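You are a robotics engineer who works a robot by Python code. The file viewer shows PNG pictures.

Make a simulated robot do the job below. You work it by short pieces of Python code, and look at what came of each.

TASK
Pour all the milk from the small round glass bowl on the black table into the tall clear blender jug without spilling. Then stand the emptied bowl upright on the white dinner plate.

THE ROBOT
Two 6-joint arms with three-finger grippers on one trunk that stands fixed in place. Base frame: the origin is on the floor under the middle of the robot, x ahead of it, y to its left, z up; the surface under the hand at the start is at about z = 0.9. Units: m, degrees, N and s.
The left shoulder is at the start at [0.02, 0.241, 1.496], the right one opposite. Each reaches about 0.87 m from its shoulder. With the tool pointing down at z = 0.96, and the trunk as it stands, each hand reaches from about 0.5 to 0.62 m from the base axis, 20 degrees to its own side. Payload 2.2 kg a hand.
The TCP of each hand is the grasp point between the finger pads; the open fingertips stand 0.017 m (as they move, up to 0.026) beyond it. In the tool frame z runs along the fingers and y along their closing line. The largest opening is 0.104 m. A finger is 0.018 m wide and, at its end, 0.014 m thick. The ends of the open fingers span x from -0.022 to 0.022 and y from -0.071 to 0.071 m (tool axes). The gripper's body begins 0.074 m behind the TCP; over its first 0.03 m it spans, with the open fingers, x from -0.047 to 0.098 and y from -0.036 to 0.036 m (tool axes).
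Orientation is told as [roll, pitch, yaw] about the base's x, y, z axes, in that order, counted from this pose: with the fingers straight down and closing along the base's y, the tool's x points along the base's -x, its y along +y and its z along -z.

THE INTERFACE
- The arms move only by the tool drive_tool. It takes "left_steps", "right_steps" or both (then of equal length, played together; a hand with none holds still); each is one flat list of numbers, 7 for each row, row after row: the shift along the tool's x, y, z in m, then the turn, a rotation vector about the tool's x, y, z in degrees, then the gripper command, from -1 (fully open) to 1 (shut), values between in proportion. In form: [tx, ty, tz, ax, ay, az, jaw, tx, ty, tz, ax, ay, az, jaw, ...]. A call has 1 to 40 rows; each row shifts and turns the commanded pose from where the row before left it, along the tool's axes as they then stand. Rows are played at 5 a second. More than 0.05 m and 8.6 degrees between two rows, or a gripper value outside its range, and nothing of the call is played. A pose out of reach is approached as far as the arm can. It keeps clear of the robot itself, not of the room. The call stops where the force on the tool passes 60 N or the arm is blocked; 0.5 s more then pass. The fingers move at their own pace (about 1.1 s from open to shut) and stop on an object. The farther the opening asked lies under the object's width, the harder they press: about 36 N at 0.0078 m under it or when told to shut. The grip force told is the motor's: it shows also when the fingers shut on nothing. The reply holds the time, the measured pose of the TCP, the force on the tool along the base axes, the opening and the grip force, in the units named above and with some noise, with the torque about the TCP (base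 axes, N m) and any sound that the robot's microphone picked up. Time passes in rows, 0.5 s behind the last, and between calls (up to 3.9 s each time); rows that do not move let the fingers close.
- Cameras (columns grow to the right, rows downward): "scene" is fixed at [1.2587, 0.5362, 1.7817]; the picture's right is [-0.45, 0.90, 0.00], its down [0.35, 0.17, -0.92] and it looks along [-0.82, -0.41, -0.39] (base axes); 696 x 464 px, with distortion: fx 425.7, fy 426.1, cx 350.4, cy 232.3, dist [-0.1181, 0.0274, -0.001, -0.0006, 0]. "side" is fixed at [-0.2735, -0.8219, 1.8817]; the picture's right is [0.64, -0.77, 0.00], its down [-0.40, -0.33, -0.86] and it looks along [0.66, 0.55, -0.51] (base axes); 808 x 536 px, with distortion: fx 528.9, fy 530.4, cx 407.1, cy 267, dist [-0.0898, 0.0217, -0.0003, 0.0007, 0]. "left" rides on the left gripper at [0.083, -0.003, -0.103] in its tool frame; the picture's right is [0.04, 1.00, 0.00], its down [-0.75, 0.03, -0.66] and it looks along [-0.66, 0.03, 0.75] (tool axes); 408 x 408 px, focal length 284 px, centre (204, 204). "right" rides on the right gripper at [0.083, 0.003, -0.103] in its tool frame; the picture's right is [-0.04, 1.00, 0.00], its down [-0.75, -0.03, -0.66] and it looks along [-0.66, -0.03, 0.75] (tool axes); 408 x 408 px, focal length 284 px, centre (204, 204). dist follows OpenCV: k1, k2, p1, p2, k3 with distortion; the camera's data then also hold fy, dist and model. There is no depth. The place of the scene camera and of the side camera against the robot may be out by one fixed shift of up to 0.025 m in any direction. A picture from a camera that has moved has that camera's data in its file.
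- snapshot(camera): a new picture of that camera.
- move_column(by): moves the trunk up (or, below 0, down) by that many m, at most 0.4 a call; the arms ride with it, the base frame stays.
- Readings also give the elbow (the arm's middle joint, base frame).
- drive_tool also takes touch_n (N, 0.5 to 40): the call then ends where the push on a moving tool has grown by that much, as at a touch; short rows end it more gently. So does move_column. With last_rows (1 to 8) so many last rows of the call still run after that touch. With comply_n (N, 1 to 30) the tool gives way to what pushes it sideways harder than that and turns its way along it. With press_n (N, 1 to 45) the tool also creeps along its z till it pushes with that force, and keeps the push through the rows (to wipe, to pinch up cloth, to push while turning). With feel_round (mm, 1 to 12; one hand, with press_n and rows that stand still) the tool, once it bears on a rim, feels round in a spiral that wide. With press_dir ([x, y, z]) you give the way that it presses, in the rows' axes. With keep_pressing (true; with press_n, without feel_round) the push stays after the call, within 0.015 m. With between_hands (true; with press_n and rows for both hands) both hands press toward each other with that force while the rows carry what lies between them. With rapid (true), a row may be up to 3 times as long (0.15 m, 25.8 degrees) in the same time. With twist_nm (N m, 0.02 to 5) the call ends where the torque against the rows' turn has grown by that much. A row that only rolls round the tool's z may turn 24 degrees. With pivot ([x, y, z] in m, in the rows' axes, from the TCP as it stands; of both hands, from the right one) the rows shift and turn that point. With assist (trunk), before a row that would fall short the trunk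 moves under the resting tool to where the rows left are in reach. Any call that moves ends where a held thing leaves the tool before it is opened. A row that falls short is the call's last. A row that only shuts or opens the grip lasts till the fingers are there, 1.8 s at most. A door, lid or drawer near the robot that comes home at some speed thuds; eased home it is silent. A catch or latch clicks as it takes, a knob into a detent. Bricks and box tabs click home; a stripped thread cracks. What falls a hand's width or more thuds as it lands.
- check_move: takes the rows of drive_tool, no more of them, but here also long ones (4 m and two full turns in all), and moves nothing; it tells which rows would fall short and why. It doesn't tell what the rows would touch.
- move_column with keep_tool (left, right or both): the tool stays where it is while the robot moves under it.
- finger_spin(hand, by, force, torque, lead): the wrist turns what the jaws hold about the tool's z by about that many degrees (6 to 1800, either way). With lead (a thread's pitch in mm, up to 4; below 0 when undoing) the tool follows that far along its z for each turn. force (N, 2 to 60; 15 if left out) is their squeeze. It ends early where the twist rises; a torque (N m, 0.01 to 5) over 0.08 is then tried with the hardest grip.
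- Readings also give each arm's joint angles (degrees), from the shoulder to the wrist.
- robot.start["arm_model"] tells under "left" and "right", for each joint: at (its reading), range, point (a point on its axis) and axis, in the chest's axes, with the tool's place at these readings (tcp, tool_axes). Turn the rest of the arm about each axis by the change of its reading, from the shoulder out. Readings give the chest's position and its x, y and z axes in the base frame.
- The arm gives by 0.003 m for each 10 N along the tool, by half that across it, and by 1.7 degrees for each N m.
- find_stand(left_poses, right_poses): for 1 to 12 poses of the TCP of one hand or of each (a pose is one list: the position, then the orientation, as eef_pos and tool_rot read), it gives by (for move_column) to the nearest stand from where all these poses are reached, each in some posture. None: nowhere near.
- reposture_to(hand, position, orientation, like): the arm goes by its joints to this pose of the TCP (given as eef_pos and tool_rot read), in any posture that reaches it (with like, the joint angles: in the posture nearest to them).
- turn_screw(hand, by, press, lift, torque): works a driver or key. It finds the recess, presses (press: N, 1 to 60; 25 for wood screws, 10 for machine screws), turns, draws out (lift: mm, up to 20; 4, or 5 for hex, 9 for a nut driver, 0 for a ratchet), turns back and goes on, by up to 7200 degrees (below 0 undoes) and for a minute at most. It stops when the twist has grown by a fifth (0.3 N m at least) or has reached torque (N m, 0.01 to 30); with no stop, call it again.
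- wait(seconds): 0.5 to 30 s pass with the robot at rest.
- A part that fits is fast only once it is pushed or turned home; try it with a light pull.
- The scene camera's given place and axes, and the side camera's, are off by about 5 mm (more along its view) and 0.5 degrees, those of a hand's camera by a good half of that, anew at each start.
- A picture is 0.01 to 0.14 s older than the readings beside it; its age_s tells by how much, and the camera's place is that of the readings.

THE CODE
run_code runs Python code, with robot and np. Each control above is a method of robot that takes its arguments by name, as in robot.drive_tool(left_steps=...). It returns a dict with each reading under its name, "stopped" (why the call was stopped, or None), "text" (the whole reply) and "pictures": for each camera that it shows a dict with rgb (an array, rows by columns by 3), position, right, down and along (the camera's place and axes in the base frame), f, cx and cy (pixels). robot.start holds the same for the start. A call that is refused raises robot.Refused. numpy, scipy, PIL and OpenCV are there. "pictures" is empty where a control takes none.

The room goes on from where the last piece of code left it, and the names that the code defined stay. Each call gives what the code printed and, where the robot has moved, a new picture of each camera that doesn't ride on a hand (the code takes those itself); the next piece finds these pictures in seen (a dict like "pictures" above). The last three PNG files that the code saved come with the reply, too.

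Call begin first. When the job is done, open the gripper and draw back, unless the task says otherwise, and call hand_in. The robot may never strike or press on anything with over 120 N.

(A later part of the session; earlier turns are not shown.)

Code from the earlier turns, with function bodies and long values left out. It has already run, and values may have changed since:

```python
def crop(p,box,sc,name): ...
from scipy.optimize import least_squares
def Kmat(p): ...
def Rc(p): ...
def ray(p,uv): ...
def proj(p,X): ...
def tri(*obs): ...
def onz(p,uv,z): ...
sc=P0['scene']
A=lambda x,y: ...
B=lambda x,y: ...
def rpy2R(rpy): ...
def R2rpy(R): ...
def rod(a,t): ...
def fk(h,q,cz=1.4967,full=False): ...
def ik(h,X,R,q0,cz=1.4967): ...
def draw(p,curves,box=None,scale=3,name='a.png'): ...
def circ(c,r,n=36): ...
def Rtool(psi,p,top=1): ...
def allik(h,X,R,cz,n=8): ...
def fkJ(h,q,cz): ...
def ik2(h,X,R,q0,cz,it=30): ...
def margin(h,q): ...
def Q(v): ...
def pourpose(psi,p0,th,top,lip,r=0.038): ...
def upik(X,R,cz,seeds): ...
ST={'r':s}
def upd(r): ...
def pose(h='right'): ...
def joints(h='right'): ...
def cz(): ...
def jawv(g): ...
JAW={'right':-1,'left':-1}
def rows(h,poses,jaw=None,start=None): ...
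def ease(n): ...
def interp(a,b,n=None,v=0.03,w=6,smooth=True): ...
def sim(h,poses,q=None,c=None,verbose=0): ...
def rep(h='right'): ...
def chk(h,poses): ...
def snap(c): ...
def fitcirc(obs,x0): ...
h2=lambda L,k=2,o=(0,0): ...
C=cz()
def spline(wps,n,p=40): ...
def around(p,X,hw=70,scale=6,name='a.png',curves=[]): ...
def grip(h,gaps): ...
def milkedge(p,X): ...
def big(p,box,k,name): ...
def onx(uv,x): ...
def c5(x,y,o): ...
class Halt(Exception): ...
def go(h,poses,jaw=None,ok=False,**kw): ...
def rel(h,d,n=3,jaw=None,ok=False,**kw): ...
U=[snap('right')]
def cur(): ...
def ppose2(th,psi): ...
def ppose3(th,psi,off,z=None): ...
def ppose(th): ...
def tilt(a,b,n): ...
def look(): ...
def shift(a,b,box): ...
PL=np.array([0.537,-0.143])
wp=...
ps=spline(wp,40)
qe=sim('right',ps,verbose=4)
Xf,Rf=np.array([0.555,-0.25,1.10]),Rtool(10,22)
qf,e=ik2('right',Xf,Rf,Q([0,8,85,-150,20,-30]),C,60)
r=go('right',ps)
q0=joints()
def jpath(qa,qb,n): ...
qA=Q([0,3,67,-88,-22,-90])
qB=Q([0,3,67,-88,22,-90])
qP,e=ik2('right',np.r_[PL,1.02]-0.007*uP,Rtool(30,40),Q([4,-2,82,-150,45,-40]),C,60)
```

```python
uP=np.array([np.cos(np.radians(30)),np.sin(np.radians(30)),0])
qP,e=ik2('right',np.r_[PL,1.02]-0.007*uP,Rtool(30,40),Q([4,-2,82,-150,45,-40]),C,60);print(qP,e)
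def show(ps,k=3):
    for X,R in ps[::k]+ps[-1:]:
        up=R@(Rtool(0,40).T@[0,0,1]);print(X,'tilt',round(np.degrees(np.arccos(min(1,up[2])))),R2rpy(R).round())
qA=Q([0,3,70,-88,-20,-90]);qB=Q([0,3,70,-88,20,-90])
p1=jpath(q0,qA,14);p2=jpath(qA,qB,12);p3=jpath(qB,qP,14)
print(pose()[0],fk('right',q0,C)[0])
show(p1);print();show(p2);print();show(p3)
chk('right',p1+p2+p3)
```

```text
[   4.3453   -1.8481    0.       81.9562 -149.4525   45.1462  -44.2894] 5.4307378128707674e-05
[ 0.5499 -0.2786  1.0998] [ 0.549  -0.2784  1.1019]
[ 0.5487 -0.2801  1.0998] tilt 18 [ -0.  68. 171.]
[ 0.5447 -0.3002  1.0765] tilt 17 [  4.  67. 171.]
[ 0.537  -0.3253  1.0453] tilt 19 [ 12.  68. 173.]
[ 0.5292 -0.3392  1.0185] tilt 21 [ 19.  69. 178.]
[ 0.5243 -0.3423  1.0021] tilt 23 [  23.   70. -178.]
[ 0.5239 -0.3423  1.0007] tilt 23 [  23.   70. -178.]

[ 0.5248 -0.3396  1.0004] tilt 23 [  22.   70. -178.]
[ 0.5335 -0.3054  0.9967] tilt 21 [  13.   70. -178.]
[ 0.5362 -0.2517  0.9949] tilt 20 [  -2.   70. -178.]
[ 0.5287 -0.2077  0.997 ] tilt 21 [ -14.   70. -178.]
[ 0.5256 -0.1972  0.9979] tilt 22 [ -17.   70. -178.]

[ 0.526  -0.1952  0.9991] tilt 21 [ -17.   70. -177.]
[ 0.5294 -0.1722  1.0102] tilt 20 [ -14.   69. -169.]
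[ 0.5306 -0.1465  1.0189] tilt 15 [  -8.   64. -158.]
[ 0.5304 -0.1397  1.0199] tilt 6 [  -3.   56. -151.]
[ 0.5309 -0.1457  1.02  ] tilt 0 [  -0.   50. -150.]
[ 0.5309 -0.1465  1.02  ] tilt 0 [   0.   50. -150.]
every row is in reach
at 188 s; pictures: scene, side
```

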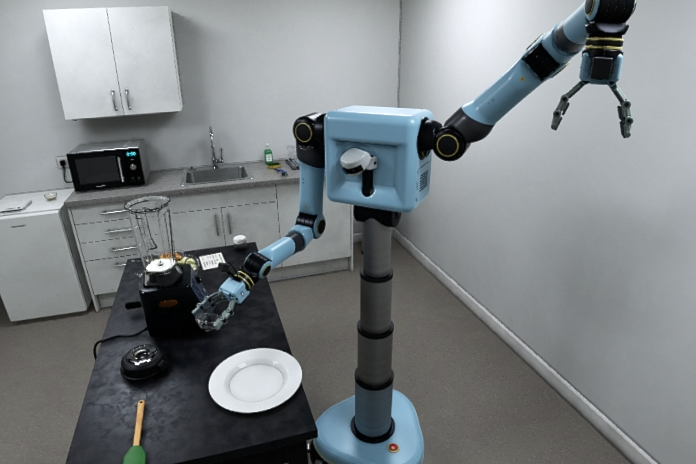

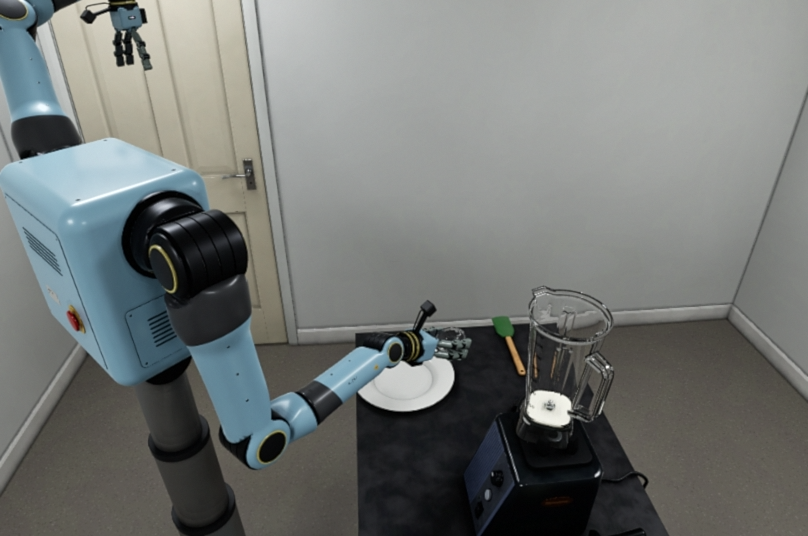

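```python
r=go('right',p1,touch_n=8);assert 'out of reach' not in r['text']
upd(robot.wait(seconds=.5));q0=joints();print(q0)
X0,R0_=pose();Xm,Rm=fk('right',q0,C)
qB=q0.copy();qB[5]=20
p2=[(X+X0-Xm,R) for X,R in jpath(q0,qB,14)]
chk('right',p2)
r=go('right',p2)
```

```text
right t 193.3 pos [0.5221, -0.3411, 1.0027] rot [22.8, 70.0, -178.1] F [0.1, 0.5, -0.7] T [0.01, 0.0, -0.03] gap 0.0703 gf 17.9 q [-0.5, 3.0, 0.0, 70.9, -86.7, -20.0, -91.2] stopped None
   ["right joints allow a turn about the tool's z of: [260.0, -80.0]"]
[ -0.5   3.    0.   70.9 -86.6 -20.  -91.3]
every row is in reach
right t 197.1 pos [0.5265, -0.1979, 1.0018] rot [-16.6, 70.9, -177.1] F [0.2, -0.3, 0.2] T [-0.02, -0.01, 0.02] gap 0.0703 gf 17.6 q [-0.1, 3.2, 0.0, 70.4, -86.5, 20.3, -91.6] stopped None
   ["right joints allow a turn about the tool's z of: [260.0, -80.0]"]
at 197 s; pictures: scene, side
```

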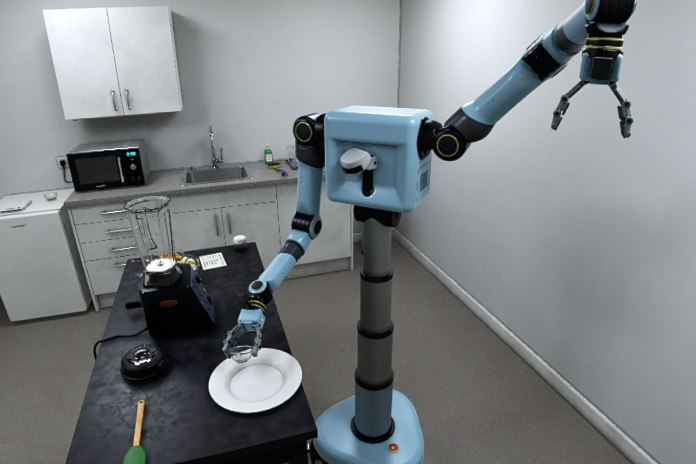

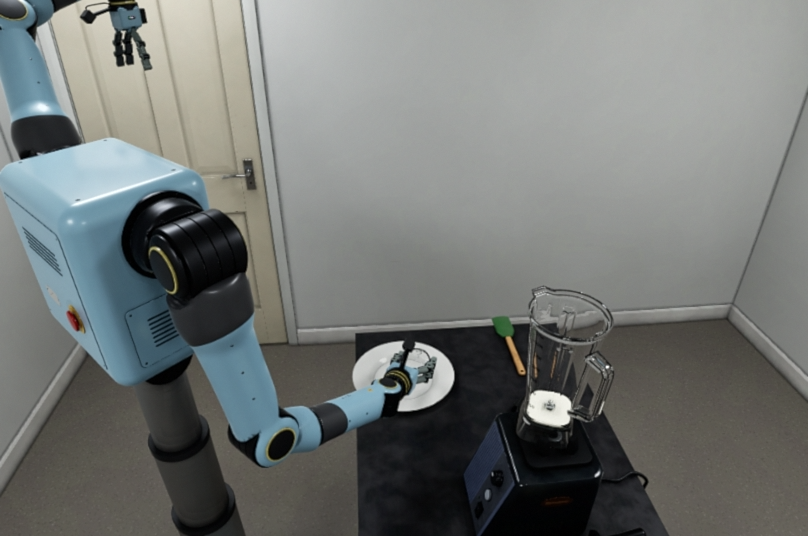

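```python
ps=interp(pose(),(np.r_[PL,1.01]-0.007*uP,Rtool(30,40)),n=16);sim('right',ps);chk('right',ps)
go('right',ps)
upd(robot.wait(seconds=.8));rep()
p=snap('right');U.append(p)
draw(p,[circ(np.r_[PL,0.908],0.072),np.r_[PL,0.908][None]],None,2.3,'a.png');
```

```text
sim n=16 margin 15.6 err 0.0001 maxstep 6.9 end [   5.   -2.   80. -148.   44.  -46.]
every row is in reach
right t 200.3 pos [0.5316, -0.1463, 1.0099] rot [-0.2, 50.2, -150.5] F [0.2, 0.8, -0.8] T [-0.02, 0.02, 0.06] gap 0.0703 gf 18.0 q [4.3, -2.0, 0.0, 79.9, -148.6, 43.0, -45.3] stopped None
   ["right joints allow a turn about the tool's z of: [210.0, -120.0]"]
right t 201.1 pos [0.5316, -0.1463, 1.01] rot [-0.2, 50.3, -150.5] F [-0.2, -0.3, -0.8] T [-0.05, 0.02, 0.03] gap 0.0703 gf 18.0 q [4.3, -2.0, 0.0, 79.9, -148.6, 43.0, -45.3] stopped None
at 201 s; pictures: scene, side, a.png
```

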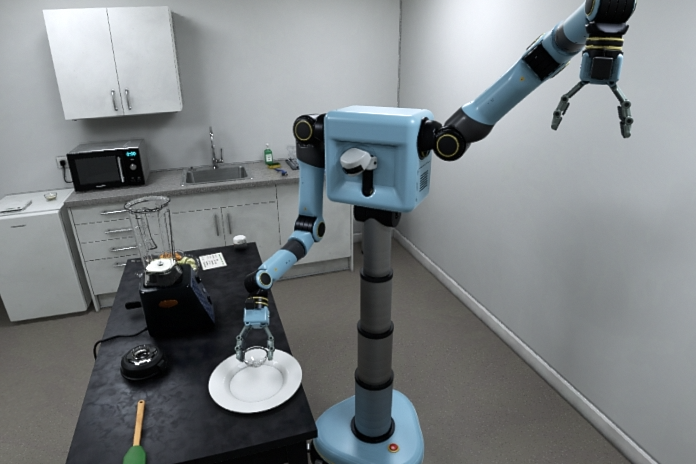

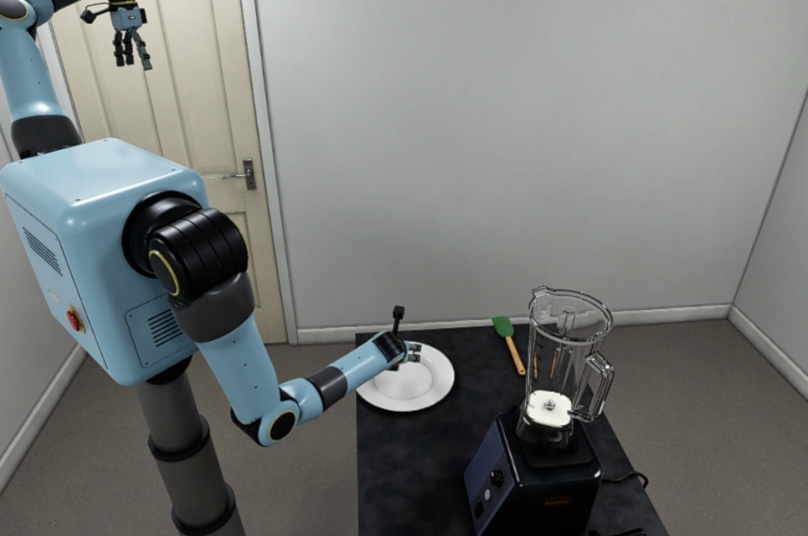

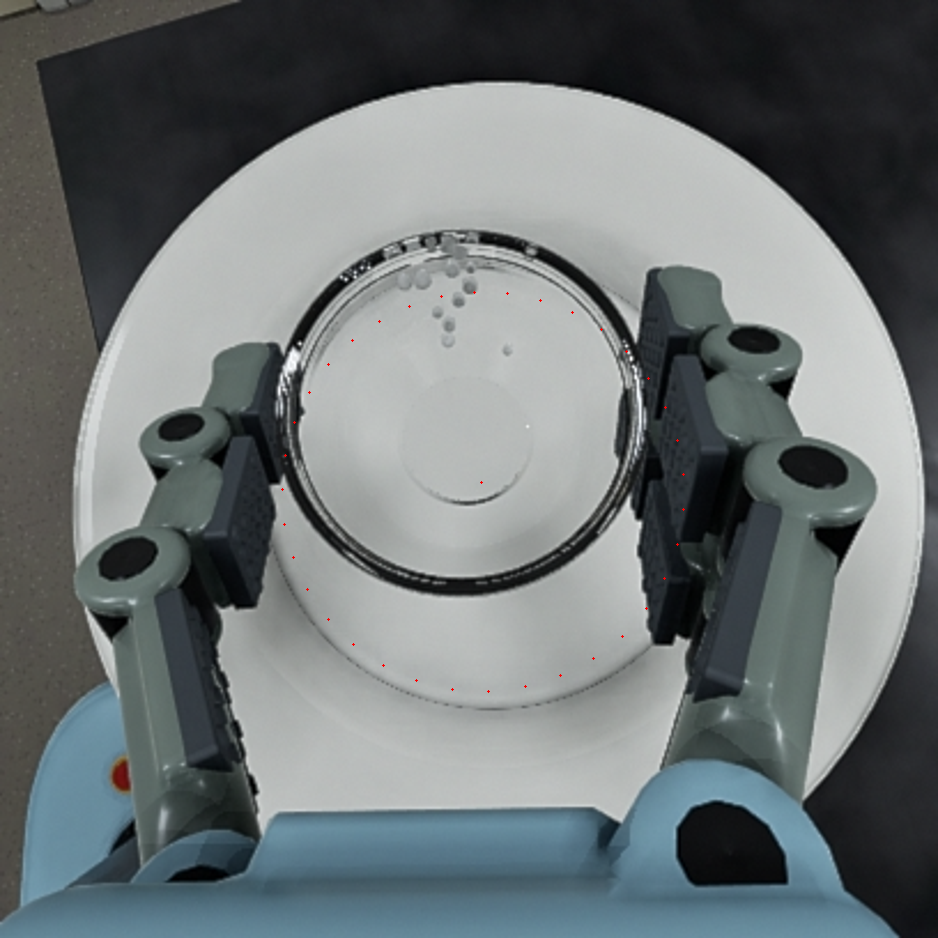

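```python
pts=np.array([onz(p,uv,0.927) for uv in h2([(74,500),(924,470),(500,81),(88,390),(200,203),(800,197),(870,720)],2.3)])
f=least_squares(lambda x:np.linalg.norm(pts[:,:2]-x[:2],axis=1)-x[2],[.53,-.14,.13]);print(f.x,f.fun)
PL=f.x[:2];assert np.linalg.norm(PL-[0.537,-0.143])<0.015
go('right',interp(pose(),(np.r_[PL,0.962]-0.007*uP,Rtool(30,40)),n=12),touch_n=3)
upd(robot.wait(seconds=1));rep()
X,R=pose();d=R.T@np.array([0,0,-0.0008])
upd(robot.drive_tool(right_steps=[float(d[0]),float(d[1]),float(d[2]),0,0,0,JAW['right']]*36,touch_n=2));rep()
upd(robot.wait(seconds=1));rep()
p=snap('right');U.append(p);draw(p,[],None,2.3,'a.png');around(snap('scene'),np.r_[PL,0.93],60,7,'b.png')
```

```text
[ 0.5432 -0.1443  0.1404] [-0.0001 -0.0011 -0.0004  0.0003 -0.0002  0.0011  0.0004]
right t 203.9 pos [0.5357, -0.1478, 0.9618] rot [0.3, 49.6, -149.5] F [-0.6, -0.2, -0.5] T [0.0, 0.02, 0.03] gap 0.0703 gf 18.0 q [8.1, -1.5, 0.0, 66.8, -142.0, 36.1, -54.1] stopped None
   ["right joints allow a turn about the tool's z of: [220.0, -110.0]"]
right t 204.9 pos [0.5357, -0.148, 0.9619] rot [0.4, 49.5, -149.5] F [0.5, 0.3, -0.1] T [0.0, -0.03, -0.01] gap 0.0703 gf 17.8 q [8.1, -1.5, 0.0, 66.9, -142.0, 36.1, -54.1] stopped None
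right t 210.7 pos [0.5353, -0.1474, 0.9423] rot [0.4, 49.6, -149.5] F [-0.6, 0.2, 0.7] T [0.01, 0.01, -0.02] gap 0.0706 gf 17.7 q [9.6, -1.4, 0.0, 61.1, -137.9, 32.9, -58.9] stopped stopped in row 26 (right hand): the force on the tool changed by as much as was asked; the commanded pose now lies on the row's line, as far along as the tool got
   ["right joints allow a turn about the tool's z of: [230.0, -110.0]", "stopped in row 26 (right hand): the force on the tool changed by as much as was asked; the commanded pose now lies on the row's line, as far along as the tool got"]
right t 211.7 pos [0.5353, -0.1473, 0.9423] rot [0.4, 49.6, -149.5] F [-0.2, 0.4, 2.2] T [0.01, -0.04, -0.02] gap 0.0706 gf 18.1 q [9.6, -1.4, 0.0, 61.1, -137.9, 32.9, -58.9] stopped None
b.png (189, 315, 309, 435)
at 212 s; pictures: scene, side, a.png, b.png
```

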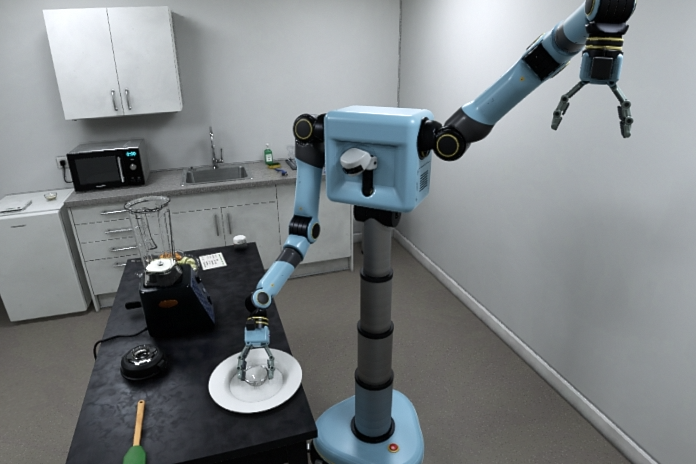

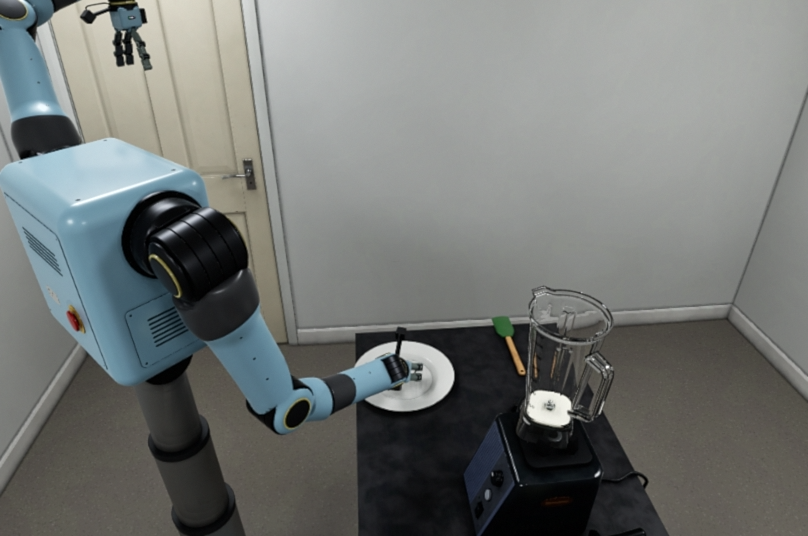

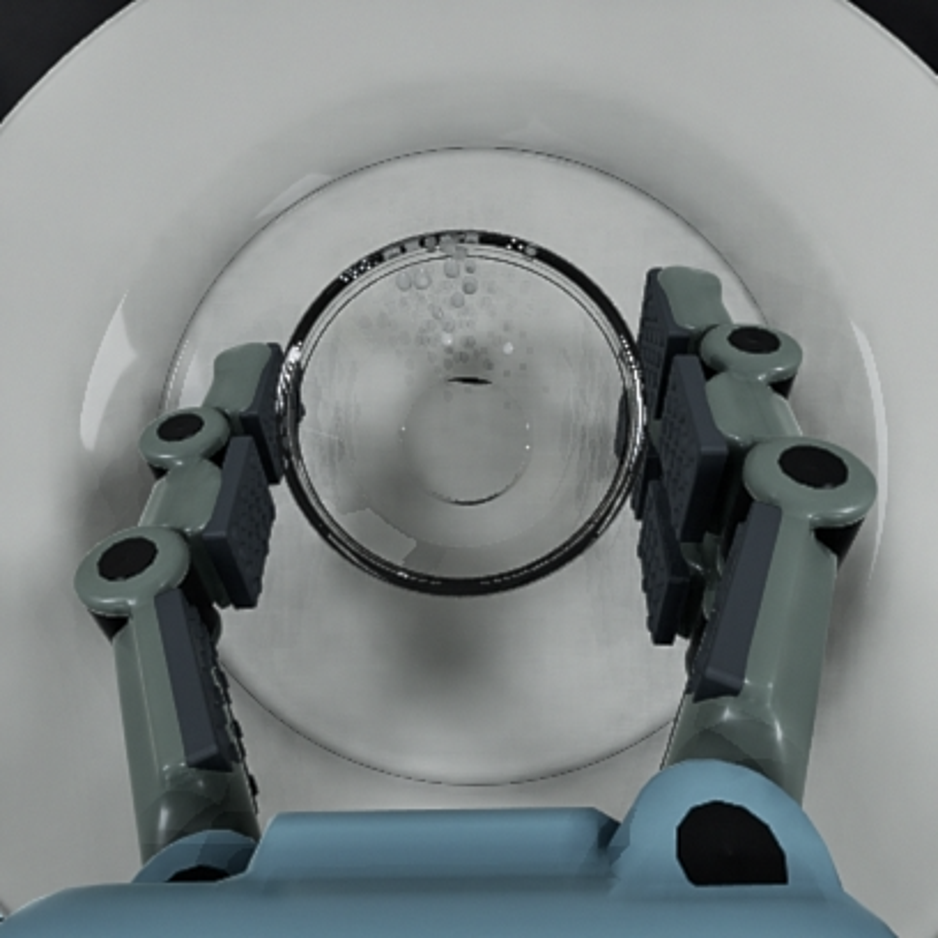

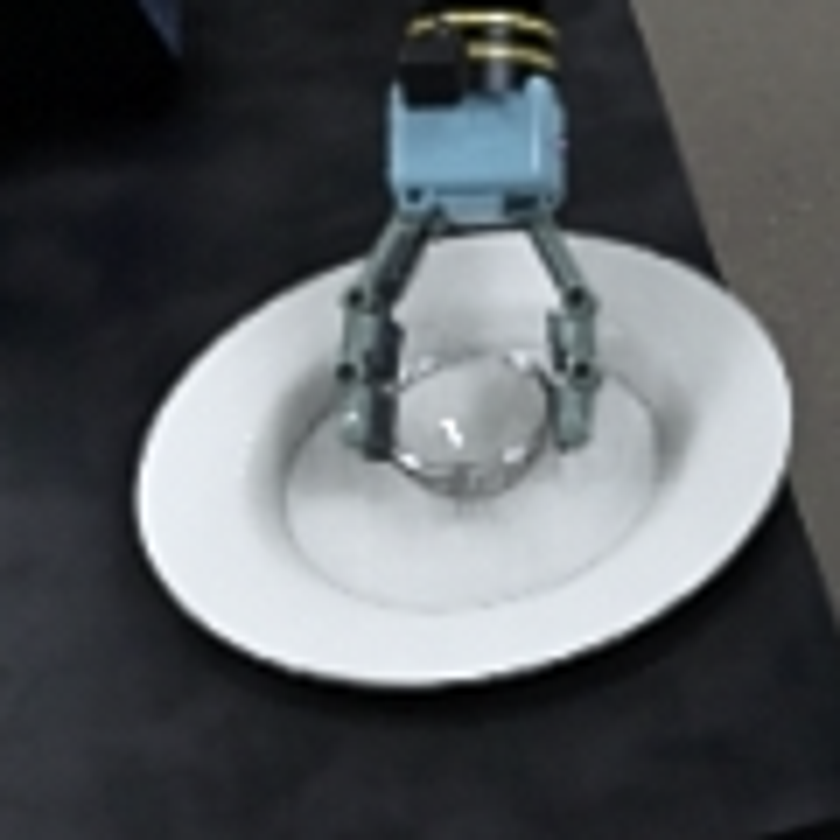

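```python
grip('right',[0.070,0.070,0.074,0.074,0.079,0.085,0.092,0.092])
assert ST['r']['right_finger_gap']>0.088
upd(robot.wait(seconds=1));rep()
p=snap('right');U.append(p);draw(p,[],None,2.3,'a.png')
rel('right',[0,0,0.08],n=14)
grip('right',[0.104,0.104])
p=snap('right');U.append(p);draw(p,[],None,2.3,'b.png');around(snap('scene'),np.r_[PL,0.93],60,7,'c.png')
```

```text
right t 213.4 pos [0.5355, -0.1471, 0.9419] rot [0.3, 49.5, -149.5] F [-0.2, -0.5, 0.5] T [0.0, -0.01, 0.01] gap 0.0924 gf 0.3 q [9.7, -1.4, 0.0, 61.1, -138.1, 32.9, -58.8] stopped None
   ["right joints allow a turn about the tool's z of: [230.0, -110.0]"]
right t 214.4 pos [0.5354, -0.1471, 0.942] rot [0.3, 49.5, -149.5] F [0.0, 0.2, 0.1] T [0.0, 0.01, 0.01] gap 0.0924 gf 0.1 q [9.7, -1.4, 0.0, 61.1, -138.1, 32.9, -58.8] stopped None
right t 217.7 pos [0.5356, -0.1481, 1.0244] rot [0.3, 49.5, -149.5] F [-0.4, 0.9, -0.5] T [0.0, 0.04, -0.03] gap 0.0924 gf 0.1 q [5.2, -1.7, 0.0, 82.0, -150.1, 46.3, -43.7] stopped None
   ["right joints allow a turn about the tool's z of: [210.0, -130.0]"]
right t 218.4 pos [0.5358, -0.148, 1.0239] rot [0.3, 49.5, -149.5] F [-0.7, -0.2, 0.6] T [-0.02, 0.02, 0.01] gap 0.1044 gf 0.2 q [5.2, -1.7, 0.0, 81.8, -150.1, 46.2, -43.7] stopped None
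   ["right joints allow a turn about the tool's z of: [210.0, -130.0]"]
c.png (189, 315, 309, 435)
at 218 s; pictures: scene, side, a.png, b.png, c.png
```

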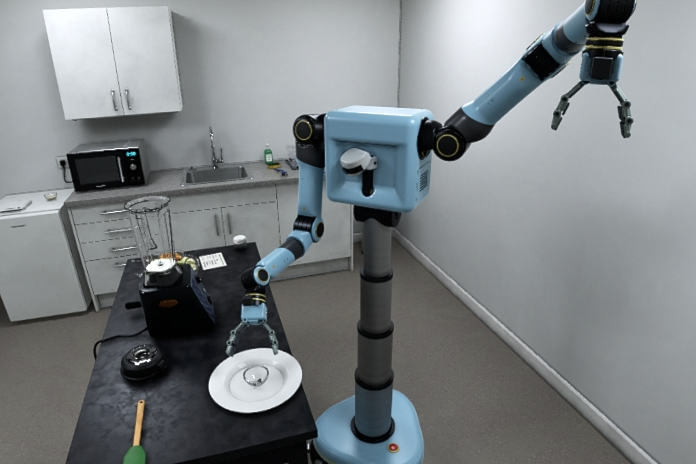

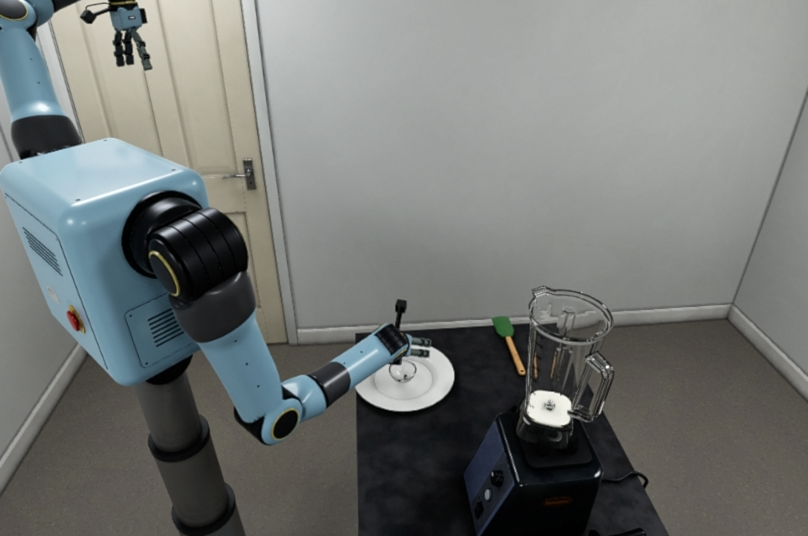

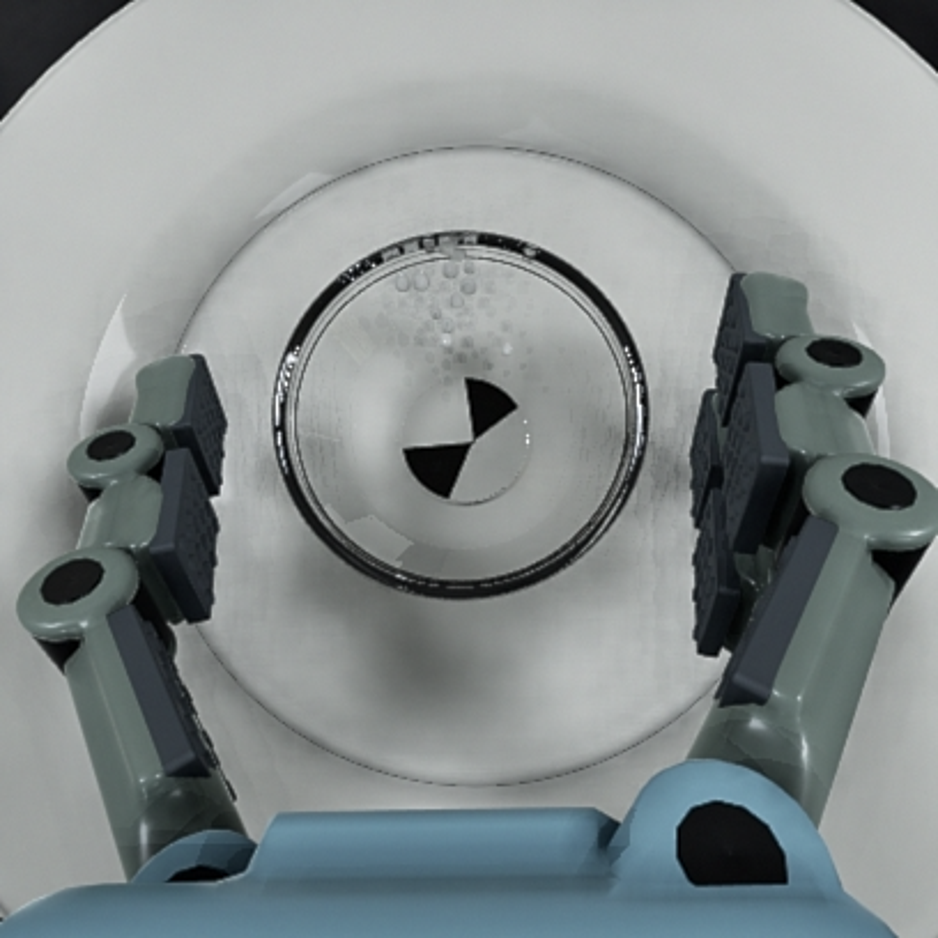

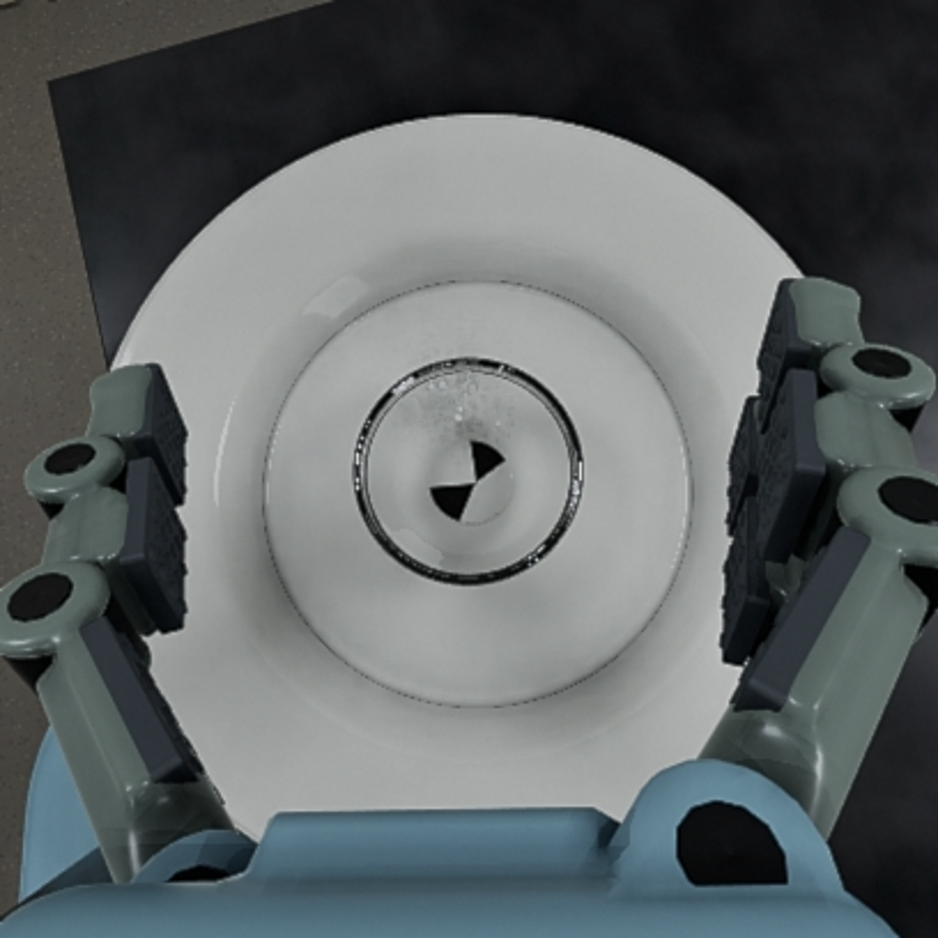

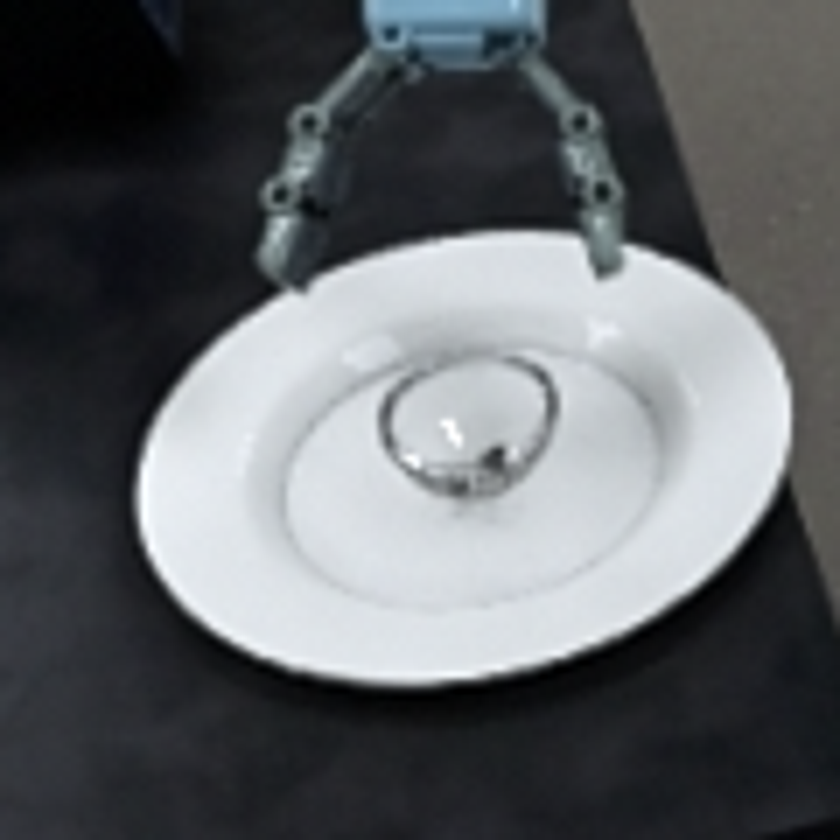

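```python
ps=interp(pose(),(np.array([0.44,-0.20,1.17]),Rtool(45,30)),n=16);qe=sim('right',ps);chk('right',ps)
assert margin('right',qe)>5
go('right',ps)
upd(robot.wait(seconds=2));rep()
p=snap('right');draw(p,[],None,2.3,'a.png')
n1=snap('side');n2=snap('scene')
draw(n1,[],(340,270,680,536),3,'b.png');draw(n2,[],(60,180,340,464),3.5,'c.png')
for nm,box in [('plate',(200,370,235,415)),('lid',(115,340,172,385)),('blender',(135,290,220,340)),('spat',(120,395,150,460))]: print(nm,shift(sc,n2,box))
```

```text
sim n=16 margin 14.2 err 0.0000 maxstep 3.2 end [  -9.   22.  115. -120.   56.  -43.]
every row is in reach
right t 221.9 pos [0.4397, -0.1998, 1.1696] rot [0.2, 60.2, -135.2] F [-0.7, -0.6, 0.9] T [0.02, 0.0, 0.01] gap 0.1044 gf 0.1 q [-9.7, 21.8, 0.0, 115.3, -120.4, 55.2, -43.0] stopped None
   ["right joints allow a turn about the tool's z of: [210.0, -130.0]"]
right t 223.9 pos [0.4401, -0.1995, 1.1697] rot [0.2, 60.3, -135.2] F [-0.7, 0.2, -0.4] T [0.01, 0.0, 0.01] gap 0.1044 gf 0.0 q [-9.7, 21.8, 0.0, 115.2, -120.4, 55.2, -43.1] stopped None
plate (array([0.04, 0.11], dtype=float32), 1.0)
lid (array([0.02, 0.  ], dtype=float32), 1.0)
blender (array([ 0.21, -0.02], dtype=float32), 0.99)
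spat (array([-0.  , -0.02], dtype=float32), 1.0)
at 224 s; pictures: scene, side, a.png, b.png, c.png
```

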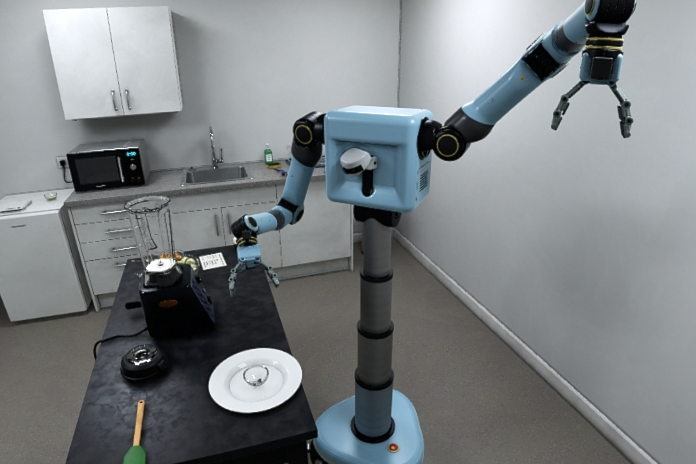

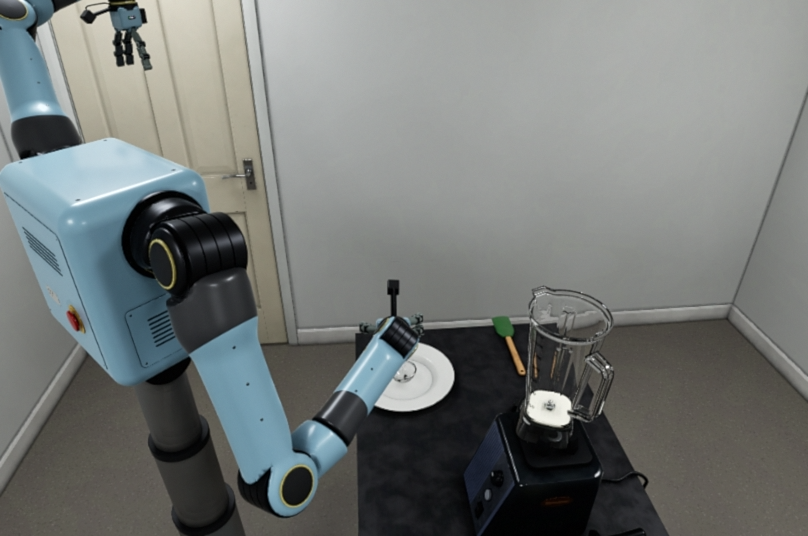

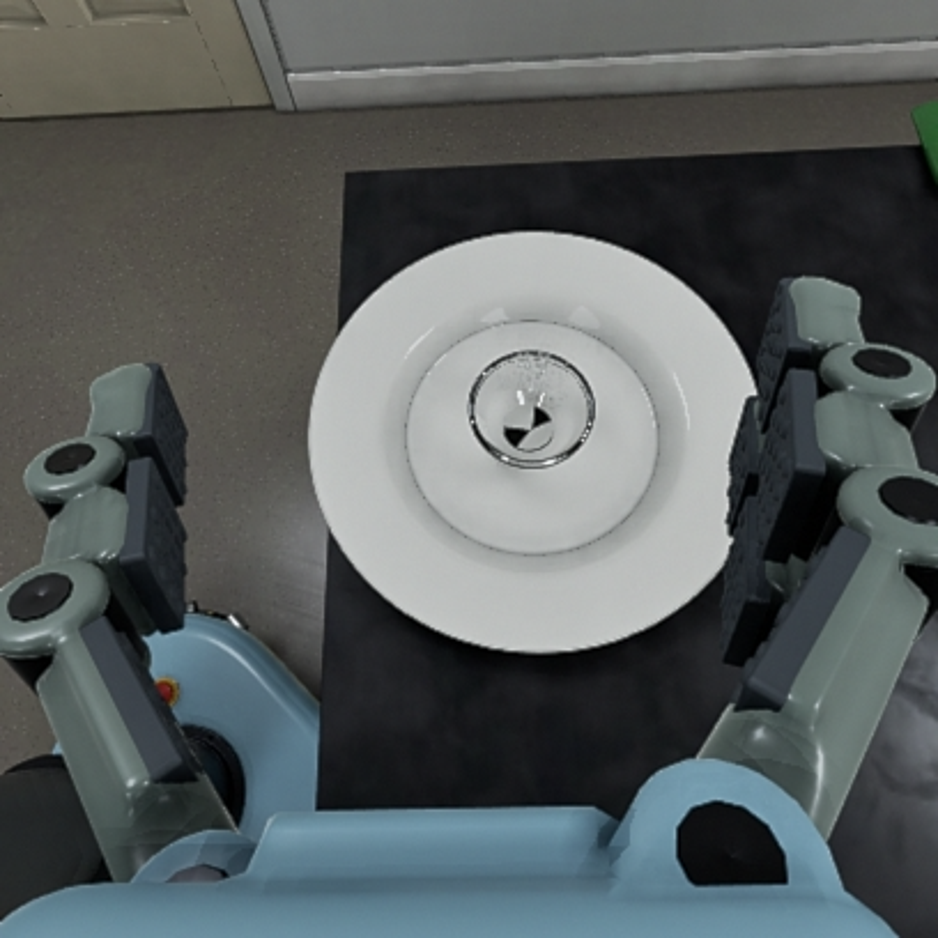

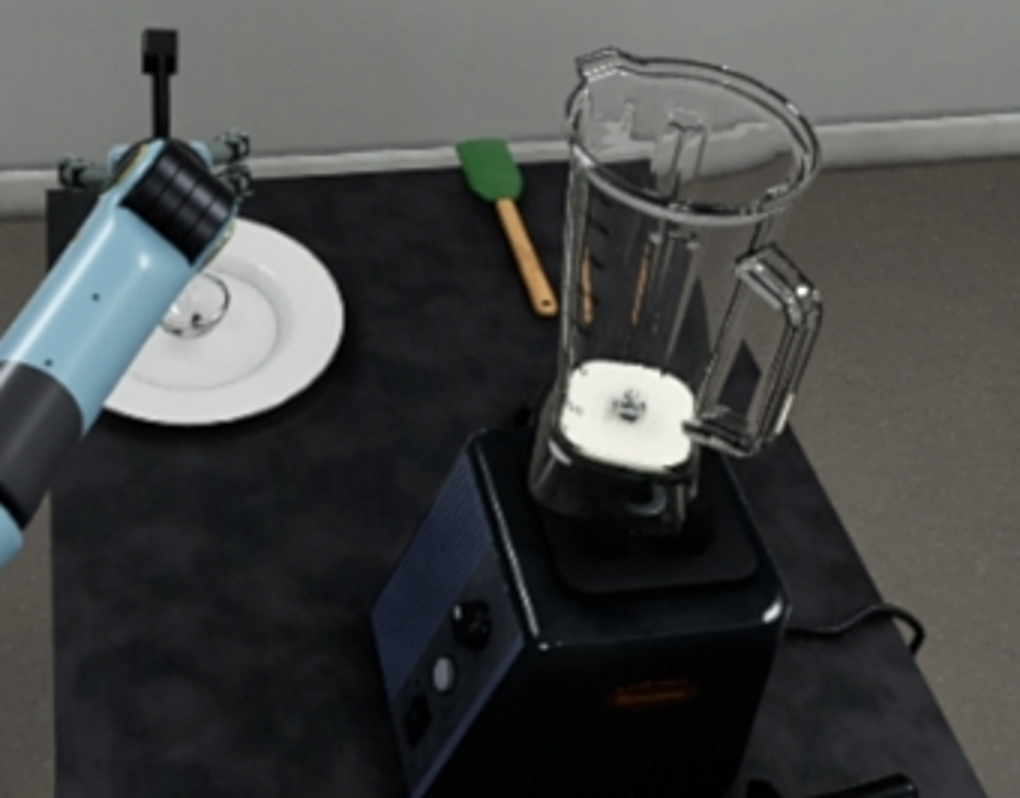

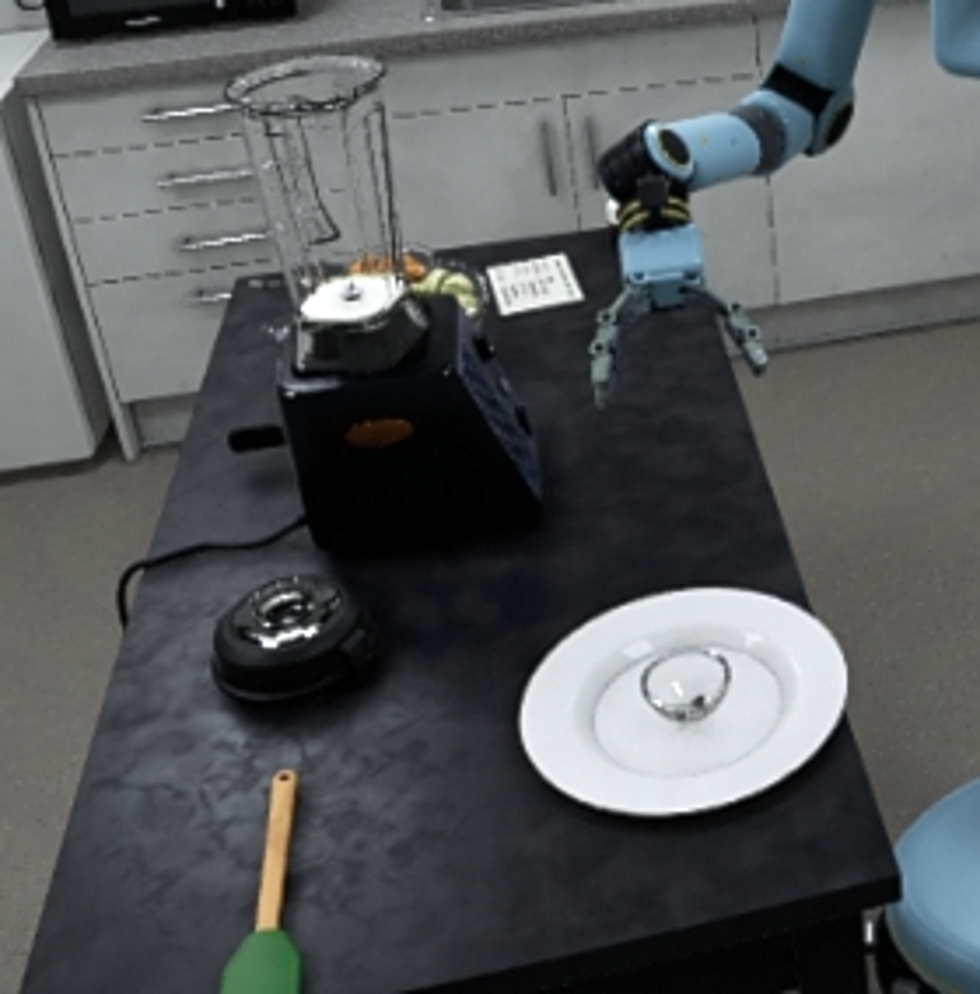

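Request:
hand_in()

```text
Handed in.
```

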